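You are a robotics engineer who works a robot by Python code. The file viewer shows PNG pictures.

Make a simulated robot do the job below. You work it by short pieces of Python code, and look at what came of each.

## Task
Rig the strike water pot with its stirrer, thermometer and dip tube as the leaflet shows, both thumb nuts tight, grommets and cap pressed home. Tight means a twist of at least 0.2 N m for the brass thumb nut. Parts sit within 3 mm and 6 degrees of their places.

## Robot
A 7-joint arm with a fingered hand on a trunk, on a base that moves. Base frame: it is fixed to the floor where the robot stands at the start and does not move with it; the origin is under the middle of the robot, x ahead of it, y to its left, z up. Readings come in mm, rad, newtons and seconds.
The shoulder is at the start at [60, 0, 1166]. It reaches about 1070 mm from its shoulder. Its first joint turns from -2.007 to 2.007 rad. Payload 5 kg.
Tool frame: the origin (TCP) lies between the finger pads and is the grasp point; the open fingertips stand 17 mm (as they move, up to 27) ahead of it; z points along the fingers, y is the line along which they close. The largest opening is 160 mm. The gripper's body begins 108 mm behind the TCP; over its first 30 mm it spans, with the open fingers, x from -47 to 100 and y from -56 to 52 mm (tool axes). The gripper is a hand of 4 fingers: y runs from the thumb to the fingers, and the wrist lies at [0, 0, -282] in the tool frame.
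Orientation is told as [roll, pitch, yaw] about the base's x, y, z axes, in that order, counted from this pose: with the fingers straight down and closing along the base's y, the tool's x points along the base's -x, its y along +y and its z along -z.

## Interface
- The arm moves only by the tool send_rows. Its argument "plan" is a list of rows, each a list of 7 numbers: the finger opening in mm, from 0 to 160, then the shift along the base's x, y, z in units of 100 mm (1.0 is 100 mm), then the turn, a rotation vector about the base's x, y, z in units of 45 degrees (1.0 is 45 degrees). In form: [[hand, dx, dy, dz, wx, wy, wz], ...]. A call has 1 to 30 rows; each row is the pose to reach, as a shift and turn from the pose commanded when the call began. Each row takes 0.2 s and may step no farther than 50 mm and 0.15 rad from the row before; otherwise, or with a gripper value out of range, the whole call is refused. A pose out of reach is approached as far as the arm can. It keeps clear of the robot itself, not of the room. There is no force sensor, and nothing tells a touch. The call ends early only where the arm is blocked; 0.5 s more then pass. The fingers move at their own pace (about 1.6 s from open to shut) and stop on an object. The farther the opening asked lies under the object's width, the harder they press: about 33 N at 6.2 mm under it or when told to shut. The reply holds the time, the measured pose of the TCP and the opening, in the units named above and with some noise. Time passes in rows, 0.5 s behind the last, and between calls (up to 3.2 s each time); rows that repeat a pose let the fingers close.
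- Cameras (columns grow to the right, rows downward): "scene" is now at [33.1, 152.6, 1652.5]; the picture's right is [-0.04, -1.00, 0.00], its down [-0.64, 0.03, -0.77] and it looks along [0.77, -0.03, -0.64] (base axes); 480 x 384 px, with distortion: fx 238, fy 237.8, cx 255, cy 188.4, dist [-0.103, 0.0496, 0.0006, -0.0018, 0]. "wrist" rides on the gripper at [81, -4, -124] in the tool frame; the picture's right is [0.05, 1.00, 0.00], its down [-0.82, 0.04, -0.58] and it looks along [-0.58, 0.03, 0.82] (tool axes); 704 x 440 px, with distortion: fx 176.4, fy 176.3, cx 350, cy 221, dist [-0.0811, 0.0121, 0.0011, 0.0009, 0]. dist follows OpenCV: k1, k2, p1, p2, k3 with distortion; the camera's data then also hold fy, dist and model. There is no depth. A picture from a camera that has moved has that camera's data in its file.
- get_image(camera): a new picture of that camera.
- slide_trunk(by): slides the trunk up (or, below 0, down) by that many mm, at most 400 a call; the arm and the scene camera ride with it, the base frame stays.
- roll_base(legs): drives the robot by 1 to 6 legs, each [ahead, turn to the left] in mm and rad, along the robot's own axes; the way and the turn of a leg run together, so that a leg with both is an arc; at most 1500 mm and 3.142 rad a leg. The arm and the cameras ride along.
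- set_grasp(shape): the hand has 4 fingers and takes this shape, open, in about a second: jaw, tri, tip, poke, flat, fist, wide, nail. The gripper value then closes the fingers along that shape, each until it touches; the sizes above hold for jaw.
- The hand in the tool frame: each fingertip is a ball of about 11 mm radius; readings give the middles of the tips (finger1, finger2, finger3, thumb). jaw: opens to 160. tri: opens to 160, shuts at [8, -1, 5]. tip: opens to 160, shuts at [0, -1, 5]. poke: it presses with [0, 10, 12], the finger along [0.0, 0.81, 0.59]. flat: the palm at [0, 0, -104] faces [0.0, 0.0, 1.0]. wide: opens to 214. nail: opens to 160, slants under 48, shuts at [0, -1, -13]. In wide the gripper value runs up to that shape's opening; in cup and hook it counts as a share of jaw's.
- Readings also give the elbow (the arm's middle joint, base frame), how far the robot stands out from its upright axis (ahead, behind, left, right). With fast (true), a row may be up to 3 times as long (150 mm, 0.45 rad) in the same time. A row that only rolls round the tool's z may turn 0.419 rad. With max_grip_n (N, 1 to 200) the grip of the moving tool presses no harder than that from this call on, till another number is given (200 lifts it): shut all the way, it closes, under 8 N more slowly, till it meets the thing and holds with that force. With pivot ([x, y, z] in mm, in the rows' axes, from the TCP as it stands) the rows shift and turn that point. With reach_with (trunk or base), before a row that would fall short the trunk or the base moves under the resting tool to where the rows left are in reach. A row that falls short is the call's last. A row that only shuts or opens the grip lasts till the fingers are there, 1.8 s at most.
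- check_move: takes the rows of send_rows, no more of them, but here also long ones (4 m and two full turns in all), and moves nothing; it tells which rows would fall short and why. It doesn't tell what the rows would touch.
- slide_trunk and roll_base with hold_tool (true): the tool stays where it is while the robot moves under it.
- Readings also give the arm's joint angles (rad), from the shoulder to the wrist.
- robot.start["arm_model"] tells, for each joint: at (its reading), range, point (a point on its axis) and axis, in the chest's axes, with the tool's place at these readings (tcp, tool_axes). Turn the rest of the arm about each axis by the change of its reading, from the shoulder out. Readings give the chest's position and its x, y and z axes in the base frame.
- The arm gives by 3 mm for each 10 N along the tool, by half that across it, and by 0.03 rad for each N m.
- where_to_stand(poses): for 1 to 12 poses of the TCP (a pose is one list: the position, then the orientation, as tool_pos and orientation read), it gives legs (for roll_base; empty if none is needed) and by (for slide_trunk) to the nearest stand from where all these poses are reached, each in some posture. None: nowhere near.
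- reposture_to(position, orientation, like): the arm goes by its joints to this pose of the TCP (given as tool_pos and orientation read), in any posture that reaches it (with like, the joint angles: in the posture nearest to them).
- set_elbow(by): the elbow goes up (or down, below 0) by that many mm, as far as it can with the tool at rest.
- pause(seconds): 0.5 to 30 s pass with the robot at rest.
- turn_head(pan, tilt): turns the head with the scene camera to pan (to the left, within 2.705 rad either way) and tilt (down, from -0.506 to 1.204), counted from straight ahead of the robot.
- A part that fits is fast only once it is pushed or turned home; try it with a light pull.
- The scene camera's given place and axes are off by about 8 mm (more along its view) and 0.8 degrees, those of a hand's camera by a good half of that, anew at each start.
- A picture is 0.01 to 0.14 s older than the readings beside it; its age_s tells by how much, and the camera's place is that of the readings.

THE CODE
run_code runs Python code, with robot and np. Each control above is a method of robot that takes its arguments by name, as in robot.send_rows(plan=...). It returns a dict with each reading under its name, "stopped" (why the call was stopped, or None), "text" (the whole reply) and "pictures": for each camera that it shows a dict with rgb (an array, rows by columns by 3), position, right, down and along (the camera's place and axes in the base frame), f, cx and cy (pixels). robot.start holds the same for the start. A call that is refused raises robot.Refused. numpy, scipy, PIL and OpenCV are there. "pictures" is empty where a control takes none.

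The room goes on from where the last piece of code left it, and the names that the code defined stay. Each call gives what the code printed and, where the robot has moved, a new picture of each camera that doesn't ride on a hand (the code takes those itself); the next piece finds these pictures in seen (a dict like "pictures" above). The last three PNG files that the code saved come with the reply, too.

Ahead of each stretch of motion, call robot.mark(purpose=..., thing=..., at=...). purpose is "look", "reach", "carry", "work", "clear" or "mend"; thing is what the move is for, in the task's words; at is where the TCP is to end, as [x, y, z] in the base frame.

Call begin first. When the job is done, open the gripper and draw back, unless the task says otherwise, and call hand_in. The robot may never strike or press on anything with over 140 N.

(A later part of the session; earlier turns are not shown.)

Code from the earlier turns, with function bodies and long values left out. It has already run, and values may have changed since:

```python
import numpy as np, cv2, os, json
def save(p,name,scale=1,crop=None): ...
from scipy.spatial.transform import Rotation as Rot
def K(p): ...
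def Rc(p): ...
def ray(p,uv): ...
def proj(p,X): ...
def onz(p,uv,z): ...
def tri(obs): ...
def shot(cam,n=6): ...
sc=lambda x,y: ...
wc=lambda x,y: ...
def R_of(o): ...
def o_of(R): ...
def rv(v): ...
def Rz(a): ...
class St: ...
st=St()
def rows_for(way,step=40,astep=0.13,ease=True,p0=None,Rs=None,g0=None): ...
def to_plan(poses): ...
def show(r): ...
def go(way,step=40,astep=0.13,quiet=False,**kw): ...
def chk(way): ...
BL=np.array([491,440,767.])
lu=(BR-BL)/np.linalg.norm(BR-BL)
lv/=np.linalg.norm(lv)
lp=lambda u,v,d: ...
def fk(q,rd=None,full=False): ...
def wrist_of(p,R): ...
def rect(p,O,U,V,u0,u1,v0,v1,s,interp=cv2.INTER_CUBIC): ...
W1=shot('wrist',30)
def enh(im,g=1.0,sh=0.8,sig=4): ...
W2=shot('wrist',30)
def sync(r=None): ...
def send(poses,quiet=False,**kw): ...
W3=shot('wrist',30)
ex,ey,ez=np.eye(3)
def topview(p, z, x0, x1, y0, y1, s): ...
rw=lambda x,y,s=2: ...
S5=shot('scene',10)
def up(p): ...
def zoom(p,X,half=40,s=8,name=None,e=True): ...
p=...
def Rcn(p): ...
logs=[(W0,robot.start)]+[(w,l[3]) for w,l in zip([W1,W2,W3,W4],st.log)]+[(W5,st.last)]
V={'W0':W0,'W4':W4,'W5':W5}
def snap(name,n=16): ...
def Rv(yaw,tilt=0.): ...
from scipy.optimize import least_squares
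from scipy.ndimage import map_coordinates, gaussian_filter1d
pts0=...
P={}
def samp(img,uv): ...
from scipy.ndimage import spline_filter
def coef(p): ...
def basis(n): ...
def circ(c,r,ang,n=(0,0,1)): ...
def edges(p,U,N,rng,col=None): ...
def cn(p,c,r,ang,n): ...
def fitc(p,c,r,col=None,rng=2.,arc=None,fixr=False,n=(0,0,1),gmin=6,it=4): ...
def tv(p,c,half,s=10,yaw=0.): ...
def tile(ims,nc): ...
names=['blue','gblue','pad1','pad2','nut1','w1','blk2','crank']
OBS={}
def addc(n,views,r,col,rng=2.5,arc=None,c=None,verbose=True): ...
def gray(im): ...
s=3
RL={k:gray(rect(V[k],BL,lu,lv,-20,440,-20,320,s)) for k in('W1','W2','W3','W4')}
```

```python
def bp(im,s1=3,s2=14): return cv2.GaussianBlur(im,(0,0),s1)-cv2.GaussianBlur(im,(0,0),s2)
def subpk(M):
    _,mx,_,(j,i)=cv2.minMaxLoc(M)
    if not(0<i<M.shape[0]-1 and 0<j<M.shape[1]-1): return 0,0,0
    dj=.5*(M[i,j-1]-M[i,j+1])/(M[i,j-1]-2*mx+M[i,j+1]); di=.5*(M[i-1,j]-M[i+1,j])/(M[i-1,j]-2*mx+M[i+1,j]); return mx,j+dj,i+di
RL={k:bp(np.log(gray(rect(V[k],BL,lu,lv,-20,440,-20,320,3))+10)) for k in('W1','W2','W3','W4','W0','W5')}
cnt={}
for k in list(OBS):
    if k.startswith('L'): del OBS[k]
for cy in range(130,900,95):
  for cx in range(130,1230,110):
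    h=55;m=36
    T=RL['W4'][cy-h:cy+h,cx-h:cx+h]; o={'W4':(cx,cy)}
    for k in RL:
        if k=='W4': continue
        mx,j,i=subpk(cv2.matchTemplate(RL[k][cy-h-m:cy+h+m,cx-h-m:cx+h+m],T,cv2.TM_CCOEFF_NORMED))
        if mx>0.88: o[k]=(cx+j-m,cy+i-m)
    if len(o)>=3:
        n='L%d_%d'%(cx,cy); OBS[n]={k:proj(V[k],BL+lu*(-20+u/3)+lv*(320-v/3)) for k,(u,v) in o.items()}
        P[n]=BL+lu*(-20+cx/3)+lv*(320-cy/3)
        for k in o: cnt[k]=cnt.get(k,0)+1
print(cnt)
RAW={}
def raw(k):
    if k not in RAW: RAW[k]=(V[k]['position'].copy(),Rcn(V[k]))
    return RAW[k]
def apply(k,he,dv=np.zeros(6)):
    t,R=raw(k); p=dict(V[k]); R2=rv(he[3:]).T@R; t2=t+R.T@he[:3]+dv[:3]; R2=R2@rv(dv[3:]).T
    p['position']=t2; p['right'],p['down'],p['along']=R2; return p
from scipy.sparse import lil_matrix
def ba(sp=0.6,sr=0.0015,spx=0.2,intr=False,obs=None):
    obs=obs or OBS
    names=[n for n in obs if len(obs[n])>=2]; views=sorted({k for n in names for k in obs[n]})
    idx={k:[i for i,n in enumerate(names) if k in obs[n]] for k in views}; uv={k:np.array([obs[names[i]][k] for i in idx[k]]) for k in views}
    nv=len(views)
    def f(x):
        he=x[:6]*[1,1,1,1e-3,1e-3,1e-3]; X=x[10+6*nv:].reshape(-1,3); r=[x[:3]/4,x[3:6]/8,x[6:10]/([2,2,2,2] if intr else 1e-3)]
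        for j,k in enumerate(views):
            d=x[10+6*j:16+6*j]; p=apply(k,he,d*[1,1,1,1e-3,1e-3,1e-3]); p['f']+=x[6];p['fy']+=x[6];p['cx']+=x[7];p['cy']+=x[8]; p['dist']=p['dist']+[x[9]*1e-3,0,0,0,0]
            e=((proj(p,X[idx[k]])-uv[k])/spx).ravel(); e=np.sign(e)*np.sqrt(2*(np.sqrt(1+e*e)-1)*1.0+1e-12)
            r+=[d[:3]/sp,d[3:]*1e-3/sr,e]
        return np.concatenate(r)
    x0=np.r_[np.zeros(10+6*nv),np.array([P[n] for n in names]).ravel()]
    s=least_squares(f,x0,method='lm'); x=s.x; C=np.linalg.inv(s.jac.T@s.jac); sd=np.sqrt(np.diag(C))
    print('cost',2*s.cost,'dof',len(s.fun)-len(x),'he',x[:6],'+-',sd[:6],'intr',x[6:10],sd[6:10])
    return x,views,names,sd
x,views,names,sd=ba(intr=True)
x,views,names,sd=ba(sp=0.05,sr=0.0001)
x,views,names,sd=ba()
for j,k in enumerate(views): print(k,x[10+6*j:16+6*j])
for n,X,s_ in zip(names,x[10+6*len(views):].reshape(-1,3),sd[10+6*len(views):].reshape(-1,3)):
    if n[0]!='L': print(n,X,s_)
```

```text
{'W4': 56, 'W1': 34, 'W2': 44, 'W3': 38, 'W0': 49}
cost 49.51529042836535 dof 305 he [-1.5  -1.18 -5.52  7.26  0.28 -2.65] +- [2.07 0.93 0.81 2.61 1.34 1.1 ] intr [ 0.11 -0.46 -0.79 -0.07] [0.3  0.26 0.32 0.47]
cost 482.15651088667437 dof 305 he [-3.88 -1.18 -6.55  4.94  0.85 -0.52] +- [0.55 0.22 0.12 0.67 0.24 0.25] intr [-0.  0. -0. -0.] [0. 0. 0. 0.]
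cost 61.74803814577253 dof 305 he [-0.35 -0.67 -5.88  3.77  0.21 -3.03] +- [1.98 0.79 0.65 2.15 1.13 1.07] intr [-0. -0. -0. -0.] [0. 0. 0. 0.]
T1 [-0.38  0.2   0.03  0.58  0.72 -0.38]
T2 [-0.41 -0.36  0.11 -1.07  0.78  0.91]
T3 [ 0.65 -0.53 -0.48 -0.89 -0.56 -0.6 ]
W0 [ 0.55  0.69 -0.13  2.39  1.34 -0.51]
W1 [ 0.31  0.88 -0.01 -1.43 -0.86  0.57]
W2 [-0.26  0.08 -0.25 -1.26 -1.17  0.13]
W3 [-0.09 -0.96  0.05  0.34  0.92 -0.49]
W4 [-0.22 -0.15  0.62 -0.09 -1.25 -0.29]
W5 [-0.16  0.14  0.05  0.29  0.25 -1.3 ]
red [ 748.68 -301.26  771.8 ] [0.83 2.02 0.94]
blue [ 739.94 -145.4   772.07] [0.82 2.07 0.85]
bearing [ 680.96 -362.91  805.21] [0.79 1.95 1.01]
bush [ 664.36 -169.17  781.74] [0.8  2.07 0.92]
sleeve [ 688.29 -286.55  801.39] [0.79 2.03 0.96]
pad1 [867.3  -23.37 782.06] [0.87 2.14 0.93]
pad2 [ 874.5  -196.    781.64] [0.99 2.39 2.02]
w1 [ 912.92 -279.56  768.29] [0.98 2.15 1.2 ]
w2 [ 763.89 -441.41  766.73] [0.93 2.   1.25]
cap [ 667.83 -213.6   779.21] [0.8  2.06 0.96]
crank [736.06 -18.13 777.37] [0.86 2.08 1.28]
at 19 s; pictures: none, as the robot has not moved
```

```python
HE=x[:6]*[1,1,1,1e-3,1e-3,1e-3]
# nominal mount from all readings
ms=[];rs=[]
for k,rd in [('W0',robot.start),('W1',st.log[0][3]),('W2',st.log[1][3]),('W3',st.log[2][3]),('W4',st.log[3][3]),('W5',logs[-1][1]),('T1',V['T1']['rd']),('T2',V['T2']['rd']),('T3',V['T3']['rd'])]:
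    V[k]['rd']=rd; t,R=raw(k); Rt=R_of(rd['orientation']); ms.append(Rt.T@(t-rd['tool_pos'])); rs.append(Rt.T@R.T)
    pf,Rf=fk(rd['joint angles'],rd)
    print(k,ms[-1],np.round(Rot.from_matrix(rs[-1]).as_rotvec(),4).tolist(),Rf.T@(t-pf))
M0t=np.mean(ms,0); M0R=Rot.from_matrix(rs).mean().as_matrix(); print(M0t,np.std(ms,0),M0R.T)
def toolcam(p,he=None):
    he=HE if he is None else he
    q=dict(p); R=M0R.T; q['position']=M0t+R.T@he[:3]; q['right'],q['down'],q['along']=rv(he[3:]).T@R; return q
def zoomo(p,X,half,s,curves=(),name=None,e=True):
    u=proj(p,X) if len(X)==3 else np.array(X,float); hx,hy=(half,half) if np.isscalar(half) else half
    im=np.ascontiguousarray(zoom(p,u,half,s,e=e))
    for cv_ in curves:
        U,col=cv_ if isinstance(cv_,tuple) else (cv_,(0,255,0))
        U=np.atleast_2d(U); U=proj(p,U) if U.shape[1]==3 else U
        q=(u-U)*s+[hx*s-.5,hy*s-.5]
        for a in q:
            if np.all(np.isfinite(a)) and abs(a).max()<1e4: cv2.circle(im,(int(round(a[0]*4)),int(round(a[1]*4))),5,col,-1,cv2.LINE_AA,2)
    if name: save(im,name)
    return im
A36=np.linspace(0,2*np.pi,36,endpoint=False)
def ballsil(p,c,r=11):
    d=np.array(c)-p['position']; L=np.linalg.norm(d); return circ(np.array(c)-d/L*r*r/L,r*np.sqrt(1-r*r/L/L),A36,d)
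ims=[]
for k in('T1','T3'):
    q=toolcam(V[k]); tips=V[k]['rd']['fingertips']; print(tips)
    for t in tips: ims.append(zoomo(q,t,24,8,[ballsil(q,t)]))
save(tile(ims,4),'a.png')
```

```text
W0 [  81.96   -5.74 -122.06] [-0.4909, -0.4654, 1.4681] [  82.71   -4.66 -123.6 ]
W1 [  83.13   -6.65 -124.76] [-0.4881, -0.4663, 1.4676] [  82.13   -5.46 -125.45]
W2 [  81.49   -6.46 -124.94] [-0.4919, -0.4614, 1.4678] [  81.37   -4.86 -124.46]
W3 [  81.96   -3.69 -124.4 ] [-0.4882, -0.4664, 1.4653] [  81.33   -3.78 -124.03]
W4 [  82.82   -5.61 -122.35] [-0.4926, -0.4645, 1.4684] [  82.27   -3.86 -123.75]
W5 [  81.38   -5.27 -124.88] [-0.4905, -0.4652, 1.4651] [  81.95   -6.   -122.71]
T1 [  80.42   -6.48 -123.19] [-0.4923, -0.4673, 1.4656] [  80.13   -6.81 -123.97]
T2 [  80.99   -4.92 -123.15] [-0.4909, -0.4646, 1.4666] [  80.58   -5.68 -123.67]
T3 [  81.88   -4.32 -124.69] [-0.4867, -0.4653, 1.4698] [  82.23   -4.89 -124.39]
[  81.78   -5.46 -123.82] [0.8  0.96 1.08] [[ 0.05  1.   -0.  ]
 [-0.82  0.04 -0.58]
 [-0.58  0.03  0.82]]
[[29.9, 90.3, 6.0], [0.7, 89.9, 5.6], [-29.2, 90.6, 6.0], [-0.5, -92.1, 4.1]]
[[29.4, 56.9, 5.9], [0.3, 57.2, 6.2], [-30.0, 57.0, 6.2], [-0.5, -60.9, 5.0]]
at 19 s; pictures: a.png
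```

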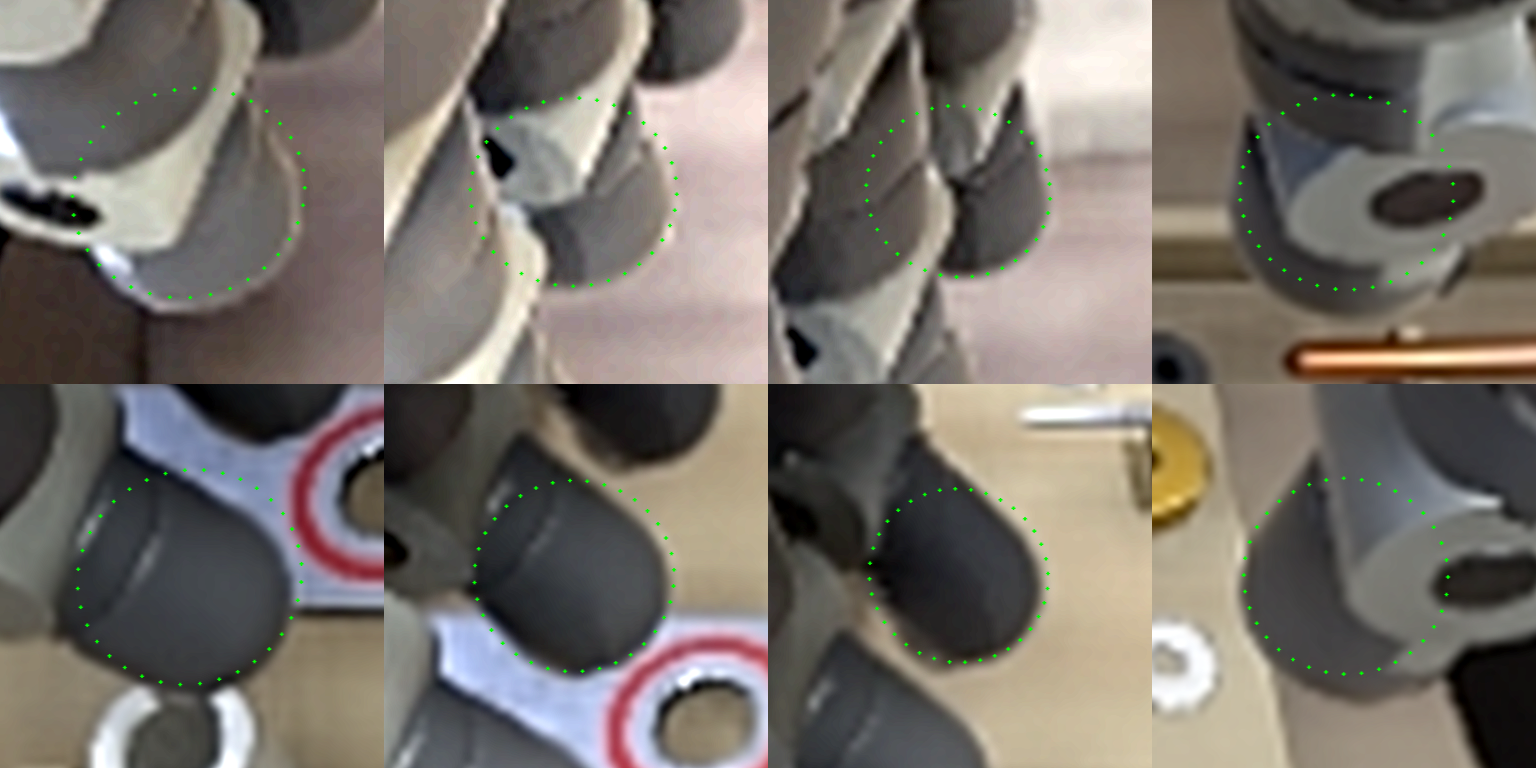

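```python
CAL={k:x[10+6*j:16+6*j]*[1,1,1,1e-3,1e-3,1e-3] for j,k in enumerate(views)}
def C(k):
    p=apply(k,HE,CAL.get(k,np.zeros(6))); p['_c']=coef(V[k]); return p
for n,X in zip(names,x[10+6*len(views):].reshape(-1,3)): P[n]=X
def onplane(p,uv,O,N):
    d=ray(p,uv); return p['position']+d*((np.array(O)-p['position'])@N)/(d@N)
q=toolcam(V['T1'])
for n,u,xx in [('f1 pip',(410,443),41),('f1 pip outer',(362,424),41),('f1 dip',(450,503),41),('th pip',(938,392),12),('th pip outer',(988,372),12),('th dip',(928,458),12),('T3 f1 dip',(498,510),41),('T3 th pip',(957,385),12),('T3 th outer',(1014,360),12),('T3 th dip',(876,457),12),('f1 base',(335,190),35)]:
    print(n,onplane(q,rw(*u),[xx,0,0],ex))
# pot
zc=lambda cu,hx,hy,s:(lambda X,Y:(cu[0]-((X+.5)/s-hx),cu[1]-((Y+.5)/s-hy)))
z5=zc(rw(692,540),90,70,8)
print('stud R base',tri([(C('W5'),z5(1265,430)),(C('T1'),rw(336,499))]))
print('stud R top',tri([(C('W5'),z5(1283,392)),(C('T1'),rw(286,475))]))
for z in(925,930):
    print(z,'studL base',onz(C('W5'),z5(170,388),z),'studR base',onz(C('W5'),z5(1265,430),z))
c,r,e,f,E=fitc(C('W5'),[852,296,930],120,(1,1,1),3,arc=[(20,170)]); print('rim inner',c,r,e,f)
for z in (763,768,773):
    c,r,e,f,E=fitc(C('W5'),[850,294,z],118,(-1,-1,-1),4,arc=[(-120,120)]); print('floor',c,r,e,f,onz(C('W5'),z5(730,610),z))
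zoomo(C('W5'),rw(692,540),(90,70),8,[circ([850,294,930],120,A36),(E,(255,0,0))],'a.png')
zoomo(C('T1'),rw(330,520),(50,50),12,[circ([850,294,930],120,np.linspace(0,6.28,200))],'b.png');
```

```text
f1 pip [ 41.    74.68 -54.96]
f1 pip outer [ 41.    82.67 -62.74]
f1 dip [ 41.    88.46 -15.17]
th pip [ 12.   -72.37 -51.75]
th pip outer [ 12.   -82.47 -61.05]
th dip [ 12.   -88.49 -14.89]
T3 f1 dip [ 41.    71.44 -12.04]
T3 th pip [ 12.   -76.48 -55.16]
T3 th outer [ 12.   -86.94 -66.05]
T3 th dip [ 12.   -67.93 -14.05]
f1 base [  35.     48.92 -111.84]
stud R base (array([864.29, 155.67, 929.45]), [array([ 0. , -0.3]), array([-0.1,  0.6])])
stud R top (array([863.21, 158.46, 955.15]), [array([-0. ,  0.2]), array([ 0. , -0.4])])
925 studL base [819.38 433.81 925.  ] studR base [867.24 154.47 925.  ]
930 studL base [817.61 430.94 930.  ] studR base [864.75 155.79 930.  ]
rim inner [840.4  293.99 930.  ] 122.90973479114159 0.1413014314280844 0.9736842105263158
floor [844.24 293.9  763.  ] 123.52341820899936 0.12970971650022609 1.0 [840.72 294.13 763.  ]
floor [842.79 293.38 768.  ] 122.27512706736049 0.12971039496035727 1.0 [839.31 293.61 768.  ]
floor [841.35 292.86 773.  ] 121.02683513684704 0.1297109199577437 1.0 [837.9  293.09 773.  ]
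at 19 s; pictures: a.png, b.png
```

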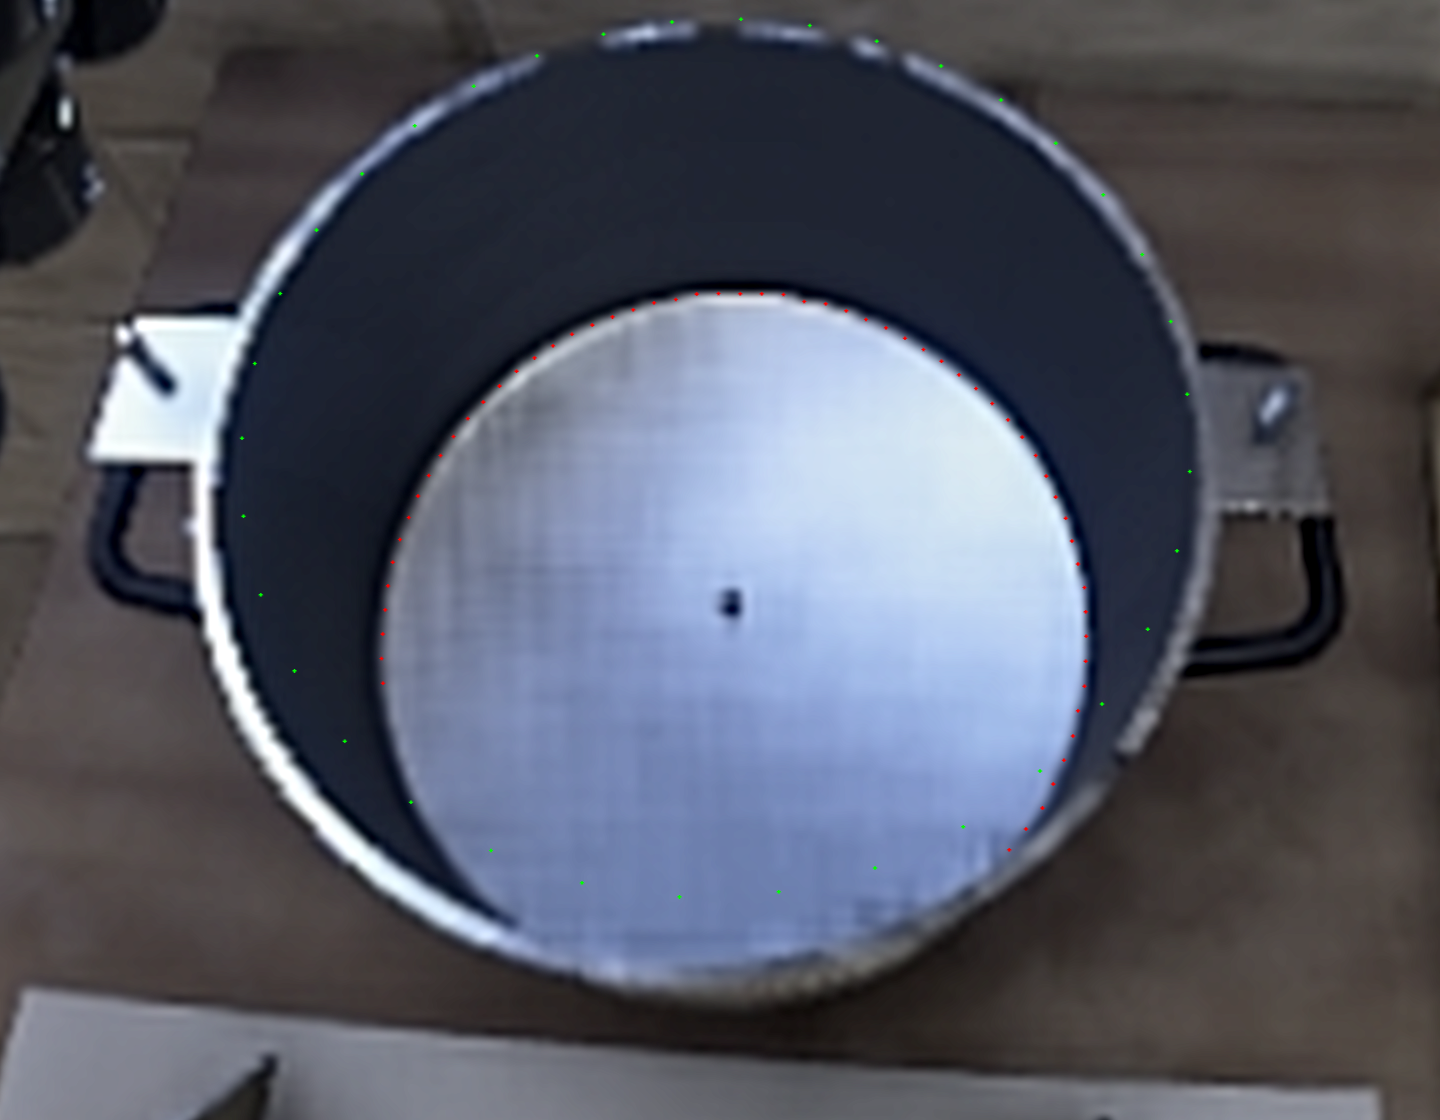

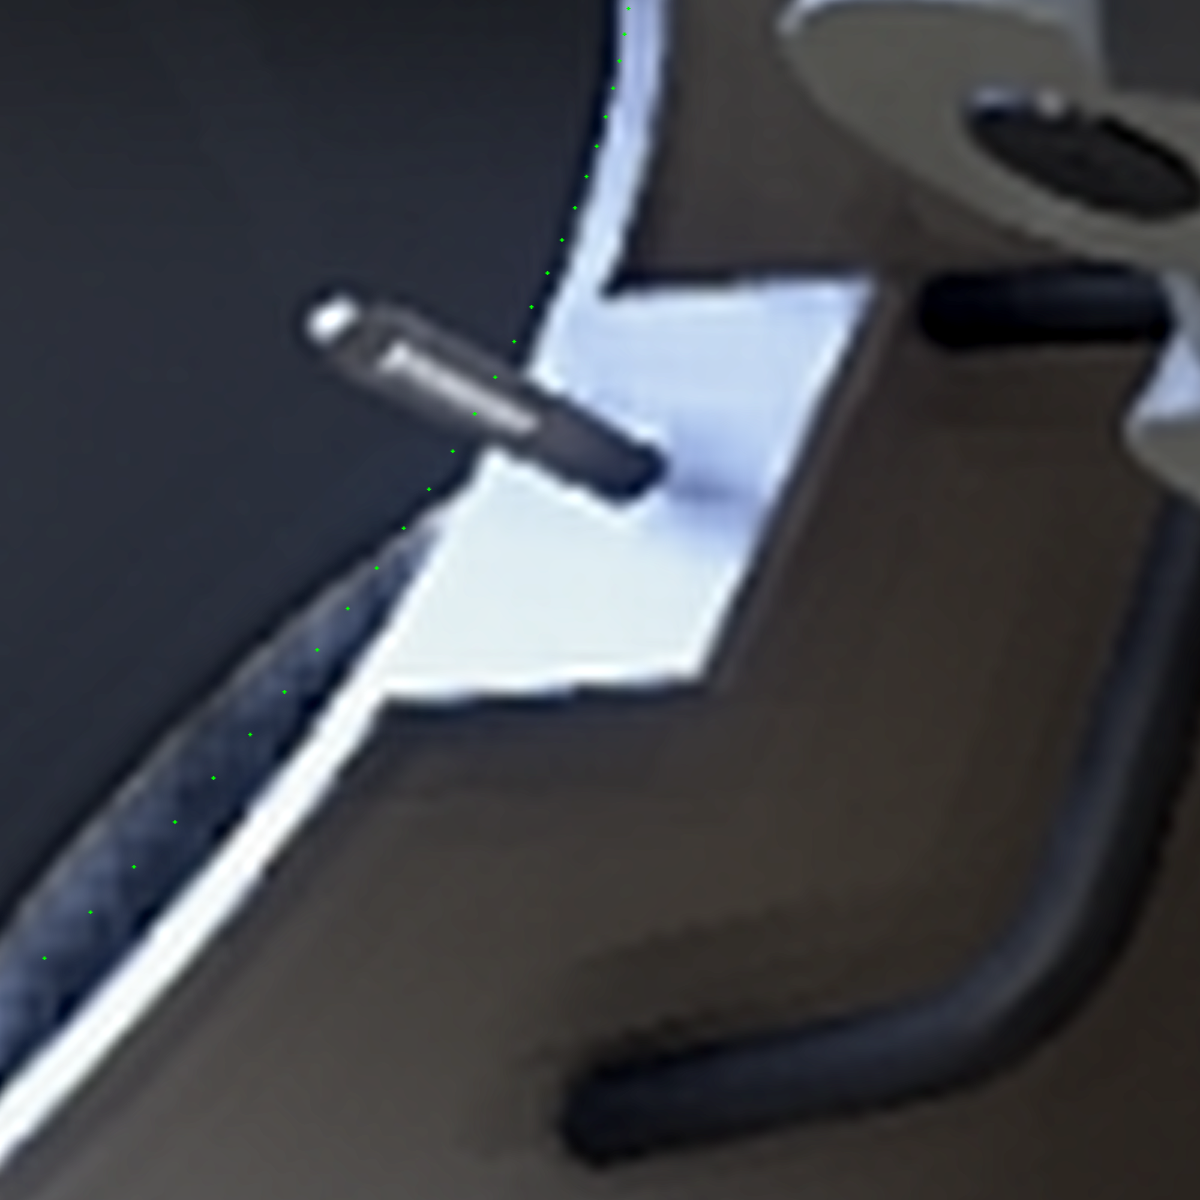

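```python
def toolpose(k):
    """best estimate of the tool pose for view k from the three noisy readings"""
    rd=V[k]['rd']; t,R=raw(k)
    R1=R.T@M0R.T; R2=R_of(rd['orientation']); p3,R3=fk(rd['joint angles'],rd)
    Rm=Rot.from_matrix([R1,R2,R3]).mean([1,1,.7]).as_matrix()
    return np.average([t-Rm@M0t,rd['tool_pos'],p3],0,[1,1,.7]),Rm
def camat(p,pt,Rt):
    q=toolcam(p); o=dict(p); o['position']=pt+Rt@q['position']
    for a in('right','down','along'): o[a]=Rt@q[a]
    return o
def look(name,n=16):
    RAW.pop(name,None); snap(name,n); pt,Rt=toolpose(name); coef(V[name]); p=camat(V[name],pt,Rt); p['tp'],p['tR']=pt,Rt; p['name']=name
    print(name,'tool',pt,'-cmd',pt-st.p,'rot err',np.round(Rot.from_matrix(Rt@st.R.T).as_rotvec(),4),'w',st.last['width']); VC[name]=p
    return p
VC={}
for k in views:
    VC[k]=C(k)
Rb=Rv(-np.pi/2)
robot.mark(purpose='reach',thing='foot bearing',at=[681.,-363.,799.])
go([((683,-363,842),Rb,60)],astep=0.2)
p=look('B1')
c,r,e,f,E=fitc(p,P['bearing'],17.5,(-1,-1,-1),4); print(c,r,e,f)
save(up(p),'a.png',2)
zoomo(p,P['bearing'],(70,50),10,[circ(P['bearing'],17.5,A36),(E,(255,0,0))],'b.png');
```

```text
Traceback (most recent call last):
  File "code23", line 21, in <module>
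    go([((683,-363,842),Rb,60)],astep=0.2)
    ~~^^^^^^^^^^^^^^^^^^^^^^^^^^^^^^^^^^^^
  File "code3", line 37, in go
    def go(way,step=40,astep=0.13,quiet=False,**kw): return send(rows_for(way,step,astep),quiet,**kw)
                                                            ~~~~^^^^^^^^^^^^^^^^^^^^^^^^^^^^^^^^^^^^^
  File "code9", line 6, in send
    r=robot.send_rows(plan=to_plan(ch),**kw)
Refused: row 1 steps farther than a row can; nothing moved
at 19 s; pictures: scene
```

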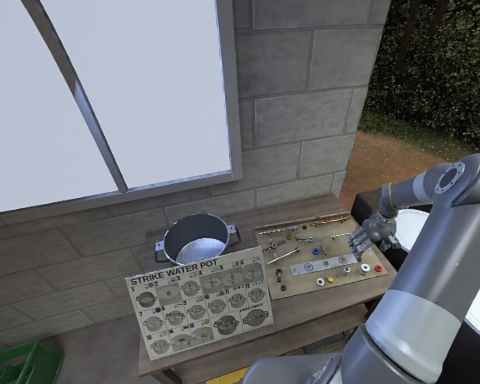

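```python
def go(way,step=40,astep=0.145,quiet=False,**kw): return send(rows_for(way,step,astep),quiet,**kw)
go([((683,-363,842),Rb,60)])
p=look('B1')
c,r,e,f,E=fitc(p,P['bearing'],17.5,(-1,-1,-1),4); print(c,r,e,f)
save(up(p),'a.png',2)
zoomo(p,P['bearing'],(70,50),10,[circ(P['bearing'],17.5,A36),(E,(255,0,0))],'b.png');
```

```text
t 22.0 pos [680.8, -360.8, 845.0] ori [-0.001, -0.002, -1.572] w 60.1 err [-2.2  2.2  3. ] stopped None q [0.599, 0.737, 0.012, 1.796, -0.201, 0.705, -0.853]
B1 tool [ 681.67 -362.5   844.65] -cmd [-1.33  0.5   2.65] rot err [-0.  0. -0.] w 60.1
[ 681.85 -362.48  805.21] 17.242323820183326 0.17034550720535468 1.0
at 22 s; pictures: scene, a.png, b.png
```

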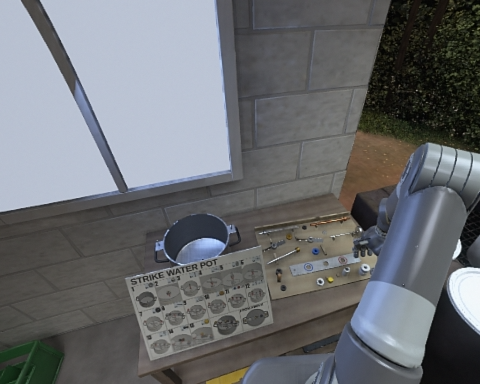

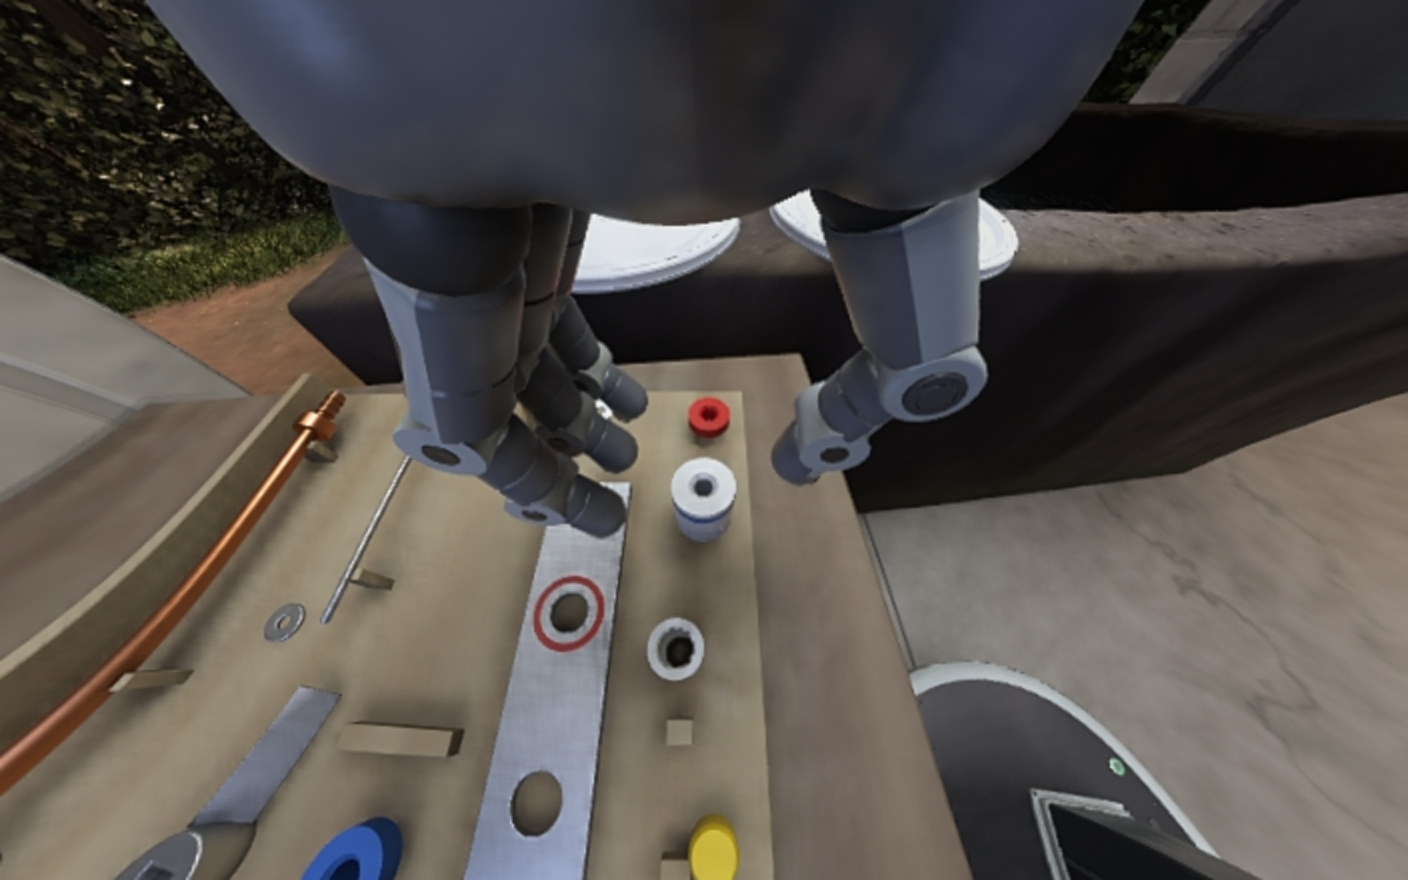

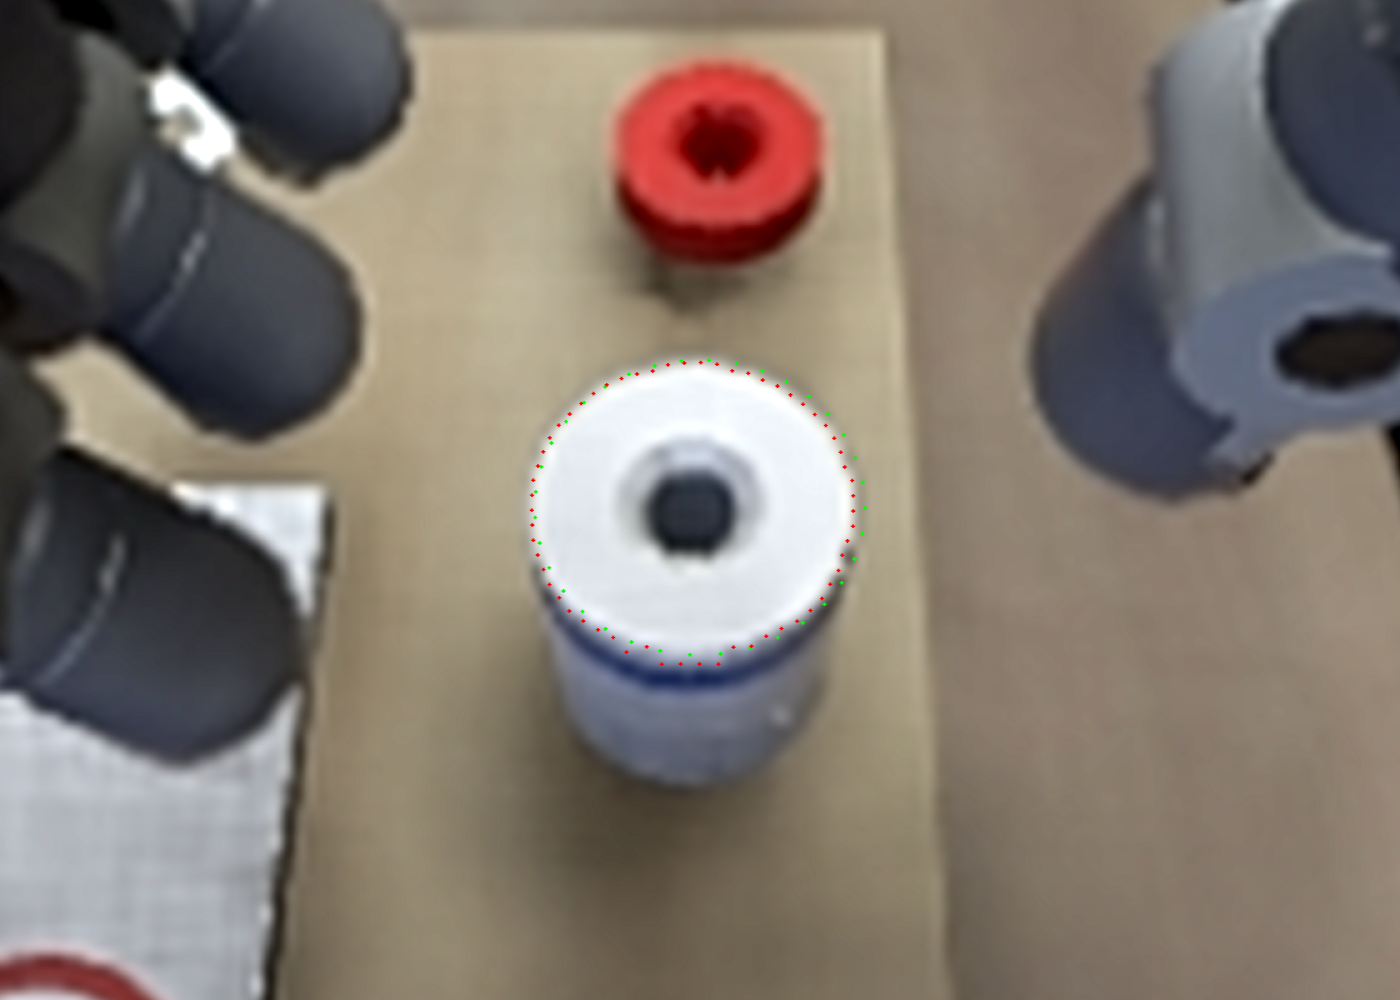

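```python
st.p=st.p+np.array([-1.4,0.6,2.5])
def addv(n,k,r,col,rng=2.5,arc=None,c=None):
    p=VC[k]; c0=P[n] if c is None else c
    cc,rr,rms,fr,E=fitc(p,c0,r,col,rng,arc); print(n,k,'r%.2f e%.2f f%.1f'%(rr,rms,fr),cc-c0)
    if rms<0.3 and fr>0.5: OBS.setdefault(n,{})[k]=proj(p,cc)
addv('bearing','B1',17.3,(-1,-1,-1)); addv('red','B1',18.7,(0,1,1)); addv('sleeve','B1',12.2,(-1,-1,-1)); addv('w1','B1',9.5,None)
TP={}
def ba2(sp=0.5,sr=0.0012,spx=0.15,fixhe=False,obs=None,verbose=True):
    global HE
    obs=obs or OBS
    names=[n for n in obs if len(obs[n])>=2]; views=sorted({k for n in names for k in obs[n]}); nv=len(views)
    for k in views:
        if k not in TP: TP[k]=toolpose(k)
    idx={k:[i for i,n in enumerate(names) if k in obs[n]] for k in views}; uv={k:np.array([obs[names[i]][k] for i in idx[k]]) for k in views}
    sc6=np.array([1,1,1,1e-3,1e-3,1e-3]); he0=HE/sc6
    def cam(k,he,d):
        pt=TP[k][0]+d[:3]; Rt=rv(d[3:]*1e-3)@TP[k][1]; q=toolcam(V[k],he)
        q['position']=pt+Rt@q['position']
        for a in('right','down','along'): q[a]=Rt@q[a]
        q['tp'],q['tR']=pt,Rt; return q
    def f(x):
        he=x[:6]*sc6; X=x[6+6*nv:].reshape(-1,3); r=[(x[:6]-he0)/1e-3] if fixhe else [x[:6]/[4,4,4,8,8,8]]
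        for j,k in enumerate(views):
            d=x[6+6*j:12+6*j]; e=((proj(cam(k,he,d),X[idx[k]])-uv[k])/spx).ravel(); e=e*np.sqrt(2/(np.sqrt(1+e*e)+1))
            r+=[d[:3]/sp,d[3:]*1e-3/sr,e]
        return np.concatenate(r)
    s=least_squares(f,np.r_[he0,np.zeros(6*nv),np.array([P[n] for n in names]).ravel()],method='lm'); x=s.x; sd=np.sqrt(np.diag(np.linalg.inv(s.jac.T@s.jac)))
    HE=x[:6]*sc6; print('cost %.0f dof %d'%(2*s.cost,len(s.fun)-len(x)),'he',x[:6],'+-',sd[:6])
    for j,k in enumerate(views):
        coef(V[k]); VC[k]=cam(k,HE,x[6+6*j:12+6*j]); VC[k]['name']=k
        if verbose: print(' ',k,x[6+6*j:12+6*j])
    for n,X,s_ in zip(names,x[6+6*nv:].reshape(-1,3),sd[6+6*nv:].reshape(-1,3)):
        P[n]=X
        if n[0]!='L' and verbose: print(' ',n,X,s_,len(obs[n]))
ba2()
print(toolcam(p)['position'])
p=VC['B1']
# bearing bottom edge -> tray height
for z in (762,765,768): print(z,fitc(p,[*P['bearing'][:2],z],17.2,None,2,arc=[(30,150)],fixr=True)[:4])
```

```text
bearing B1 r17.24 e0.17 f1.0 [0.89 0.42 0.  ]
red B1 r18.84 e0.11 f1.0 [0.93 0.83 0.  ]
sleeve B1 r12.10 e0.10 f1.0 [0.91 0.64 0.  ]
w1 B1 r10.11 e0.18 f1.0 [1.19 0.7  0.  ]
cost 81 dof 313 he [-0.59  0.73 -5.8   5.13  0.91 -3.7 ] +- [0.46 0.56 0.45 1.38 0.8  0.78]
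  B1 [-0.13 -0.02 -0.18 -0.14  0.31  0.21]
  T1 [ 0.2  -0.23  0.18 -0.28 -0.24 -0.  ]
  T2 [-0.29 -0.16  0.01 -0.38  0.28  0.84]
  T3 [ 0.41 -0.4  -0.27 -0.28 -0.25 -0.22]
  W0 [ 0.59  0.88 -0.12  1.67  1.41 -1.11]
  W1 [ 0.17  0.19 -0.35 -0.96 -0.55 -0.53]
  W2 [-0.04  0.01  0.03 -0.54 -0.63  1.13]
  W3 [-0.05 -0.4   0.06 -0.41  0.56 -0.25]
  W4 [-0.65  0.1   0.54  0.64 -0.68 -0.54]
  W5 [-0.21  0.04  0.1  -0.21  0.34 -0.87]
  red [ 749.05 -301.27  773.02] [0.41 0.44 0.69] 6
  blue [ 740.17 -145.48  773.14] [0.41 0.46 0.64] 5
  bearing [ 681.6  -362.98  806.59] [0.39 0.45 0.72] 4
  bush [ 664.76 -169.44  782.82] [0.41 0.49 0.68] 3
  sleeve [ 688.84 -286.84  802.56] [0.38 0.43 0.71] 4
  pad1 [867.42 -23.3  783.15] [0.49 0.55 0.71] 3
  pad2 [ 874.69 -195.71  782.95] [0.59 1.   1.52] 2
  w1 [ 913.28 -279.5   769.18] [0.56 0.52 0.73] 3
  w2 [ 764.39 -440.99  768.16] [0.48 0.59 0.9 ] 2
  cap [ 668.27 -213.9   780.3 ] [0.41 0.48 0.71] 2
  crank [736.28 -18.13 778.76] [0.47 0.52 0.96] 2
[  84.5    -6.19 -128.98]
762 (array([ 681.69, -364.75,  762.  ]), 17.2, 0.08671262438879558, np.float64(1.0))
765 (array([ 681.59, -363.8 ,  765.  ]), 17.2, 0.12726233390480948, np.float64(1.0))
768 (array([ 681.51, -362.86,  768.  ]), 17.2, 0.1647732189538872, np.float64(1.0))
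at 22 s; pictures: none, as the robot has not moved
```

```python
g=np.array([682.6,-363,801.])
go([(g,Rb,56,22)],quiet=True)
r=go([(g,Rb,0)],max_grip_n=15); print(r['fingertips'])
p=look('B2'); c,r_,e,f,E=fitc(p,P['bearing'],17.3,(-1,-1,-1),3); print(c,r_,e,f,p['tR'].T@(c-p['tp']))
zoomo(p,P['bearing'],(70,50),10,[circ(P['bearing'],17.3,A36),(E,(255,0,0))],'b.png');
```

```text
t 24.6 pos [680.7, -362.0, 802.5] ori [-0.001, -0.002, -1.57] w 23.7 err [-1.9  1.   1.5] stopped None q [0.595, 0.826, 0.012, 1.778, -0.183, 0.625, -0.826]
[[29.9, 15.9, 7.1], [0.1, 25.0, 6.0], [-29.5, 16.0, 6.8], [0.5, -29.2, 4.4]]
B2 tool [ 682.25 -361.75  801.55] -cmd [-0.35  1.25  0.55] rot err [-0.  0.  0.] w 23.7
[ 681.41 -364.3   806.59] 17.276059683885197 0.14485886940884438 1.0 [-2.56 -0.85 -5.02]
at 25 s; pictures: scene, b.png
```

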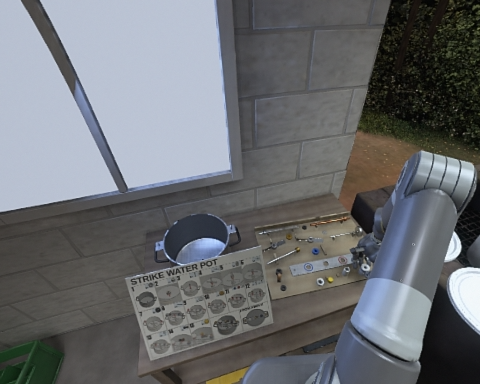

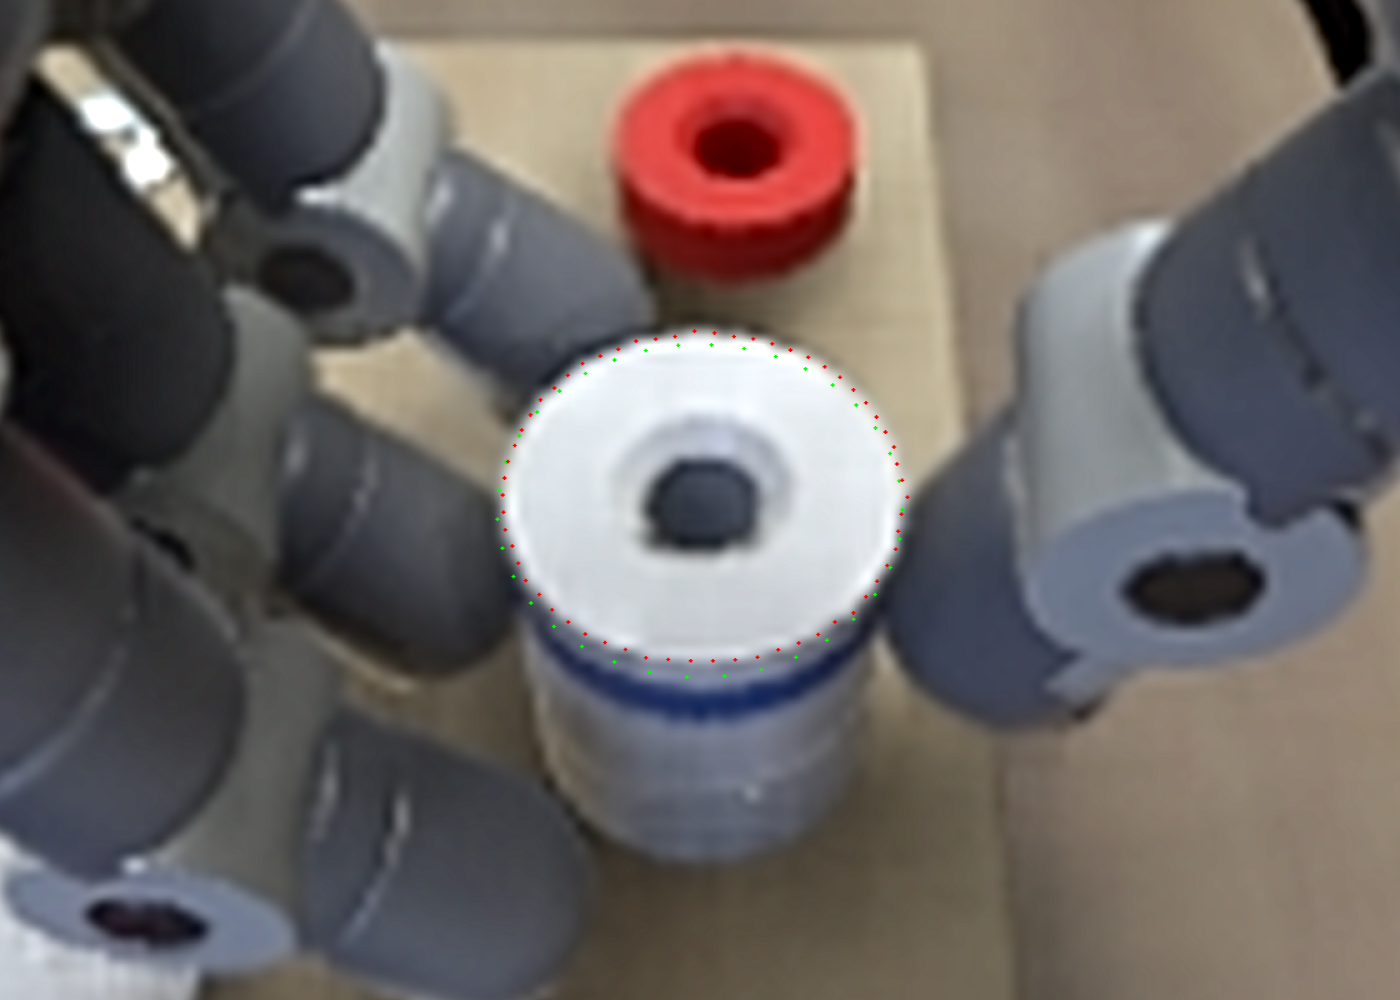

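```python
POT=np.array([842.,293.5,767.])
robot.mark(purpose='carry',thing='foot bearing',at=[843.,296.,801.])
go([((690,-355,850),Rb,0,25),((790,-180,980),Rb,0),((850,40,1020),Rb,0),((845,240,1015),Rb,0),((843,296,975),Rb,0,30)])
p=look('B3')
save(up(p),'a.png',2)
```

```text
t 29.9 pos [843.9, 297.6, 975.3] ori [-0.003, -0.006, -1.568] w 0.2 err [0.9 1.6 0.3] stopped None q [-0.527, 0.787, 0.101, 1.292, -0.435, 1.262, 0.19]
B3 tool [844.41 296.48 974.95] -cmd [ 1.41  0.48 -0.05] rot err [-0.01  0.    0.  ] w 0.2
at 30 s; pictures: scene, a.png
```

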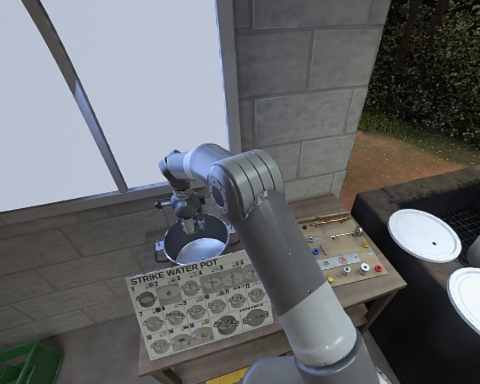

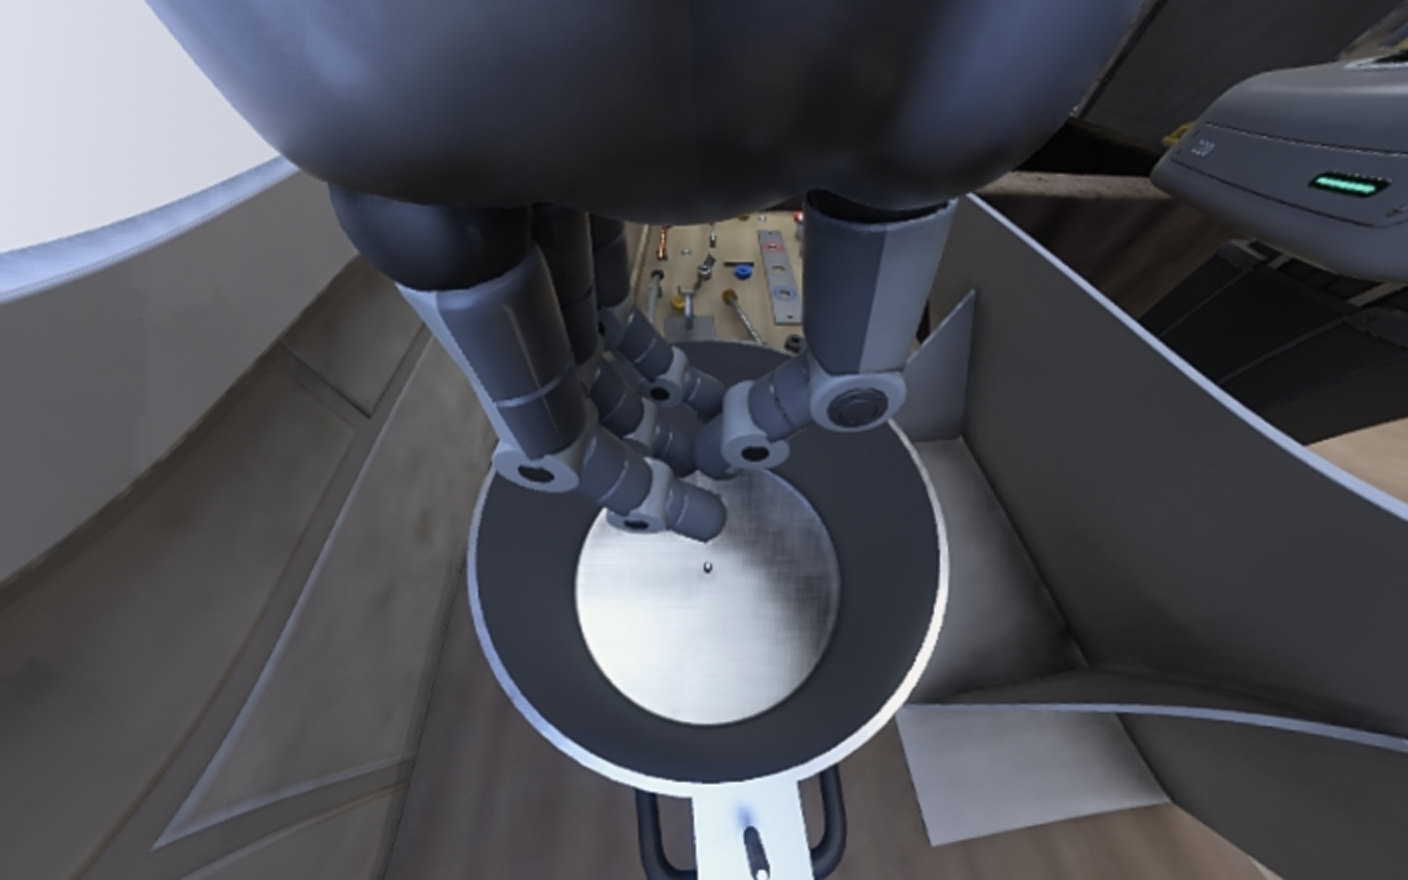

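```python
S6=shot('scene',16)
a=cv2.resize(S6['rgb'][200:310,240:410],None,fx=8,fy=8,interpolation=cv2.INTER_CUBIC)
b=cv2.resize(S5['rgb'][200:310,240:410],None,fx=8,fy=8,interpolation=cv2.INTER_CUBIC)
save(a,'a.png'); save(b,'b.png')
print(st.last['text']); print(proj(S6,P['bearing']))
zoomo(VC['B3'],rw(730,280),(55,45),12,[],'c.png');
```

```text
clock: 29.9
tool_pos: [843.9, 297.6, 975.3]
orientation: [-0.003, -0.006, -1.568]
width: 0.2
shape: jaw
fingertips: [[30.2, -0.3, 3.4], [-0.7, 10.8, 6.9], [-30.5, -1.0, 3.1], [-0.3, -7.0, 2.3]]
joint angles: [-0.527, 0.787, 0.101, 1.292, -0.435, 1.262, 0.19]
elbow: [532.8, 114.3, 1411.1]
joints allow a turn about the tool's z of: [4.363, -3.491]
trunk travel left (down, up): [-775.0, 215.0]
robot x, y, heading: [202.0, -12.1, -0.094]
stands out: [675.0, 302.0, 475.0, 345.0]
chest position: [199.1, -9.3, 1166.3]
chest axes: [[0.9953, -0.0972, 0.0], [0.0972, 0.9953, 0.0], [0.0, 0.0, 1.0]]
head pan, tilt: [-0.042, 0.696]
[363.57 270.12]
at 30 s; pictures: a.png, b.png, c.png
```

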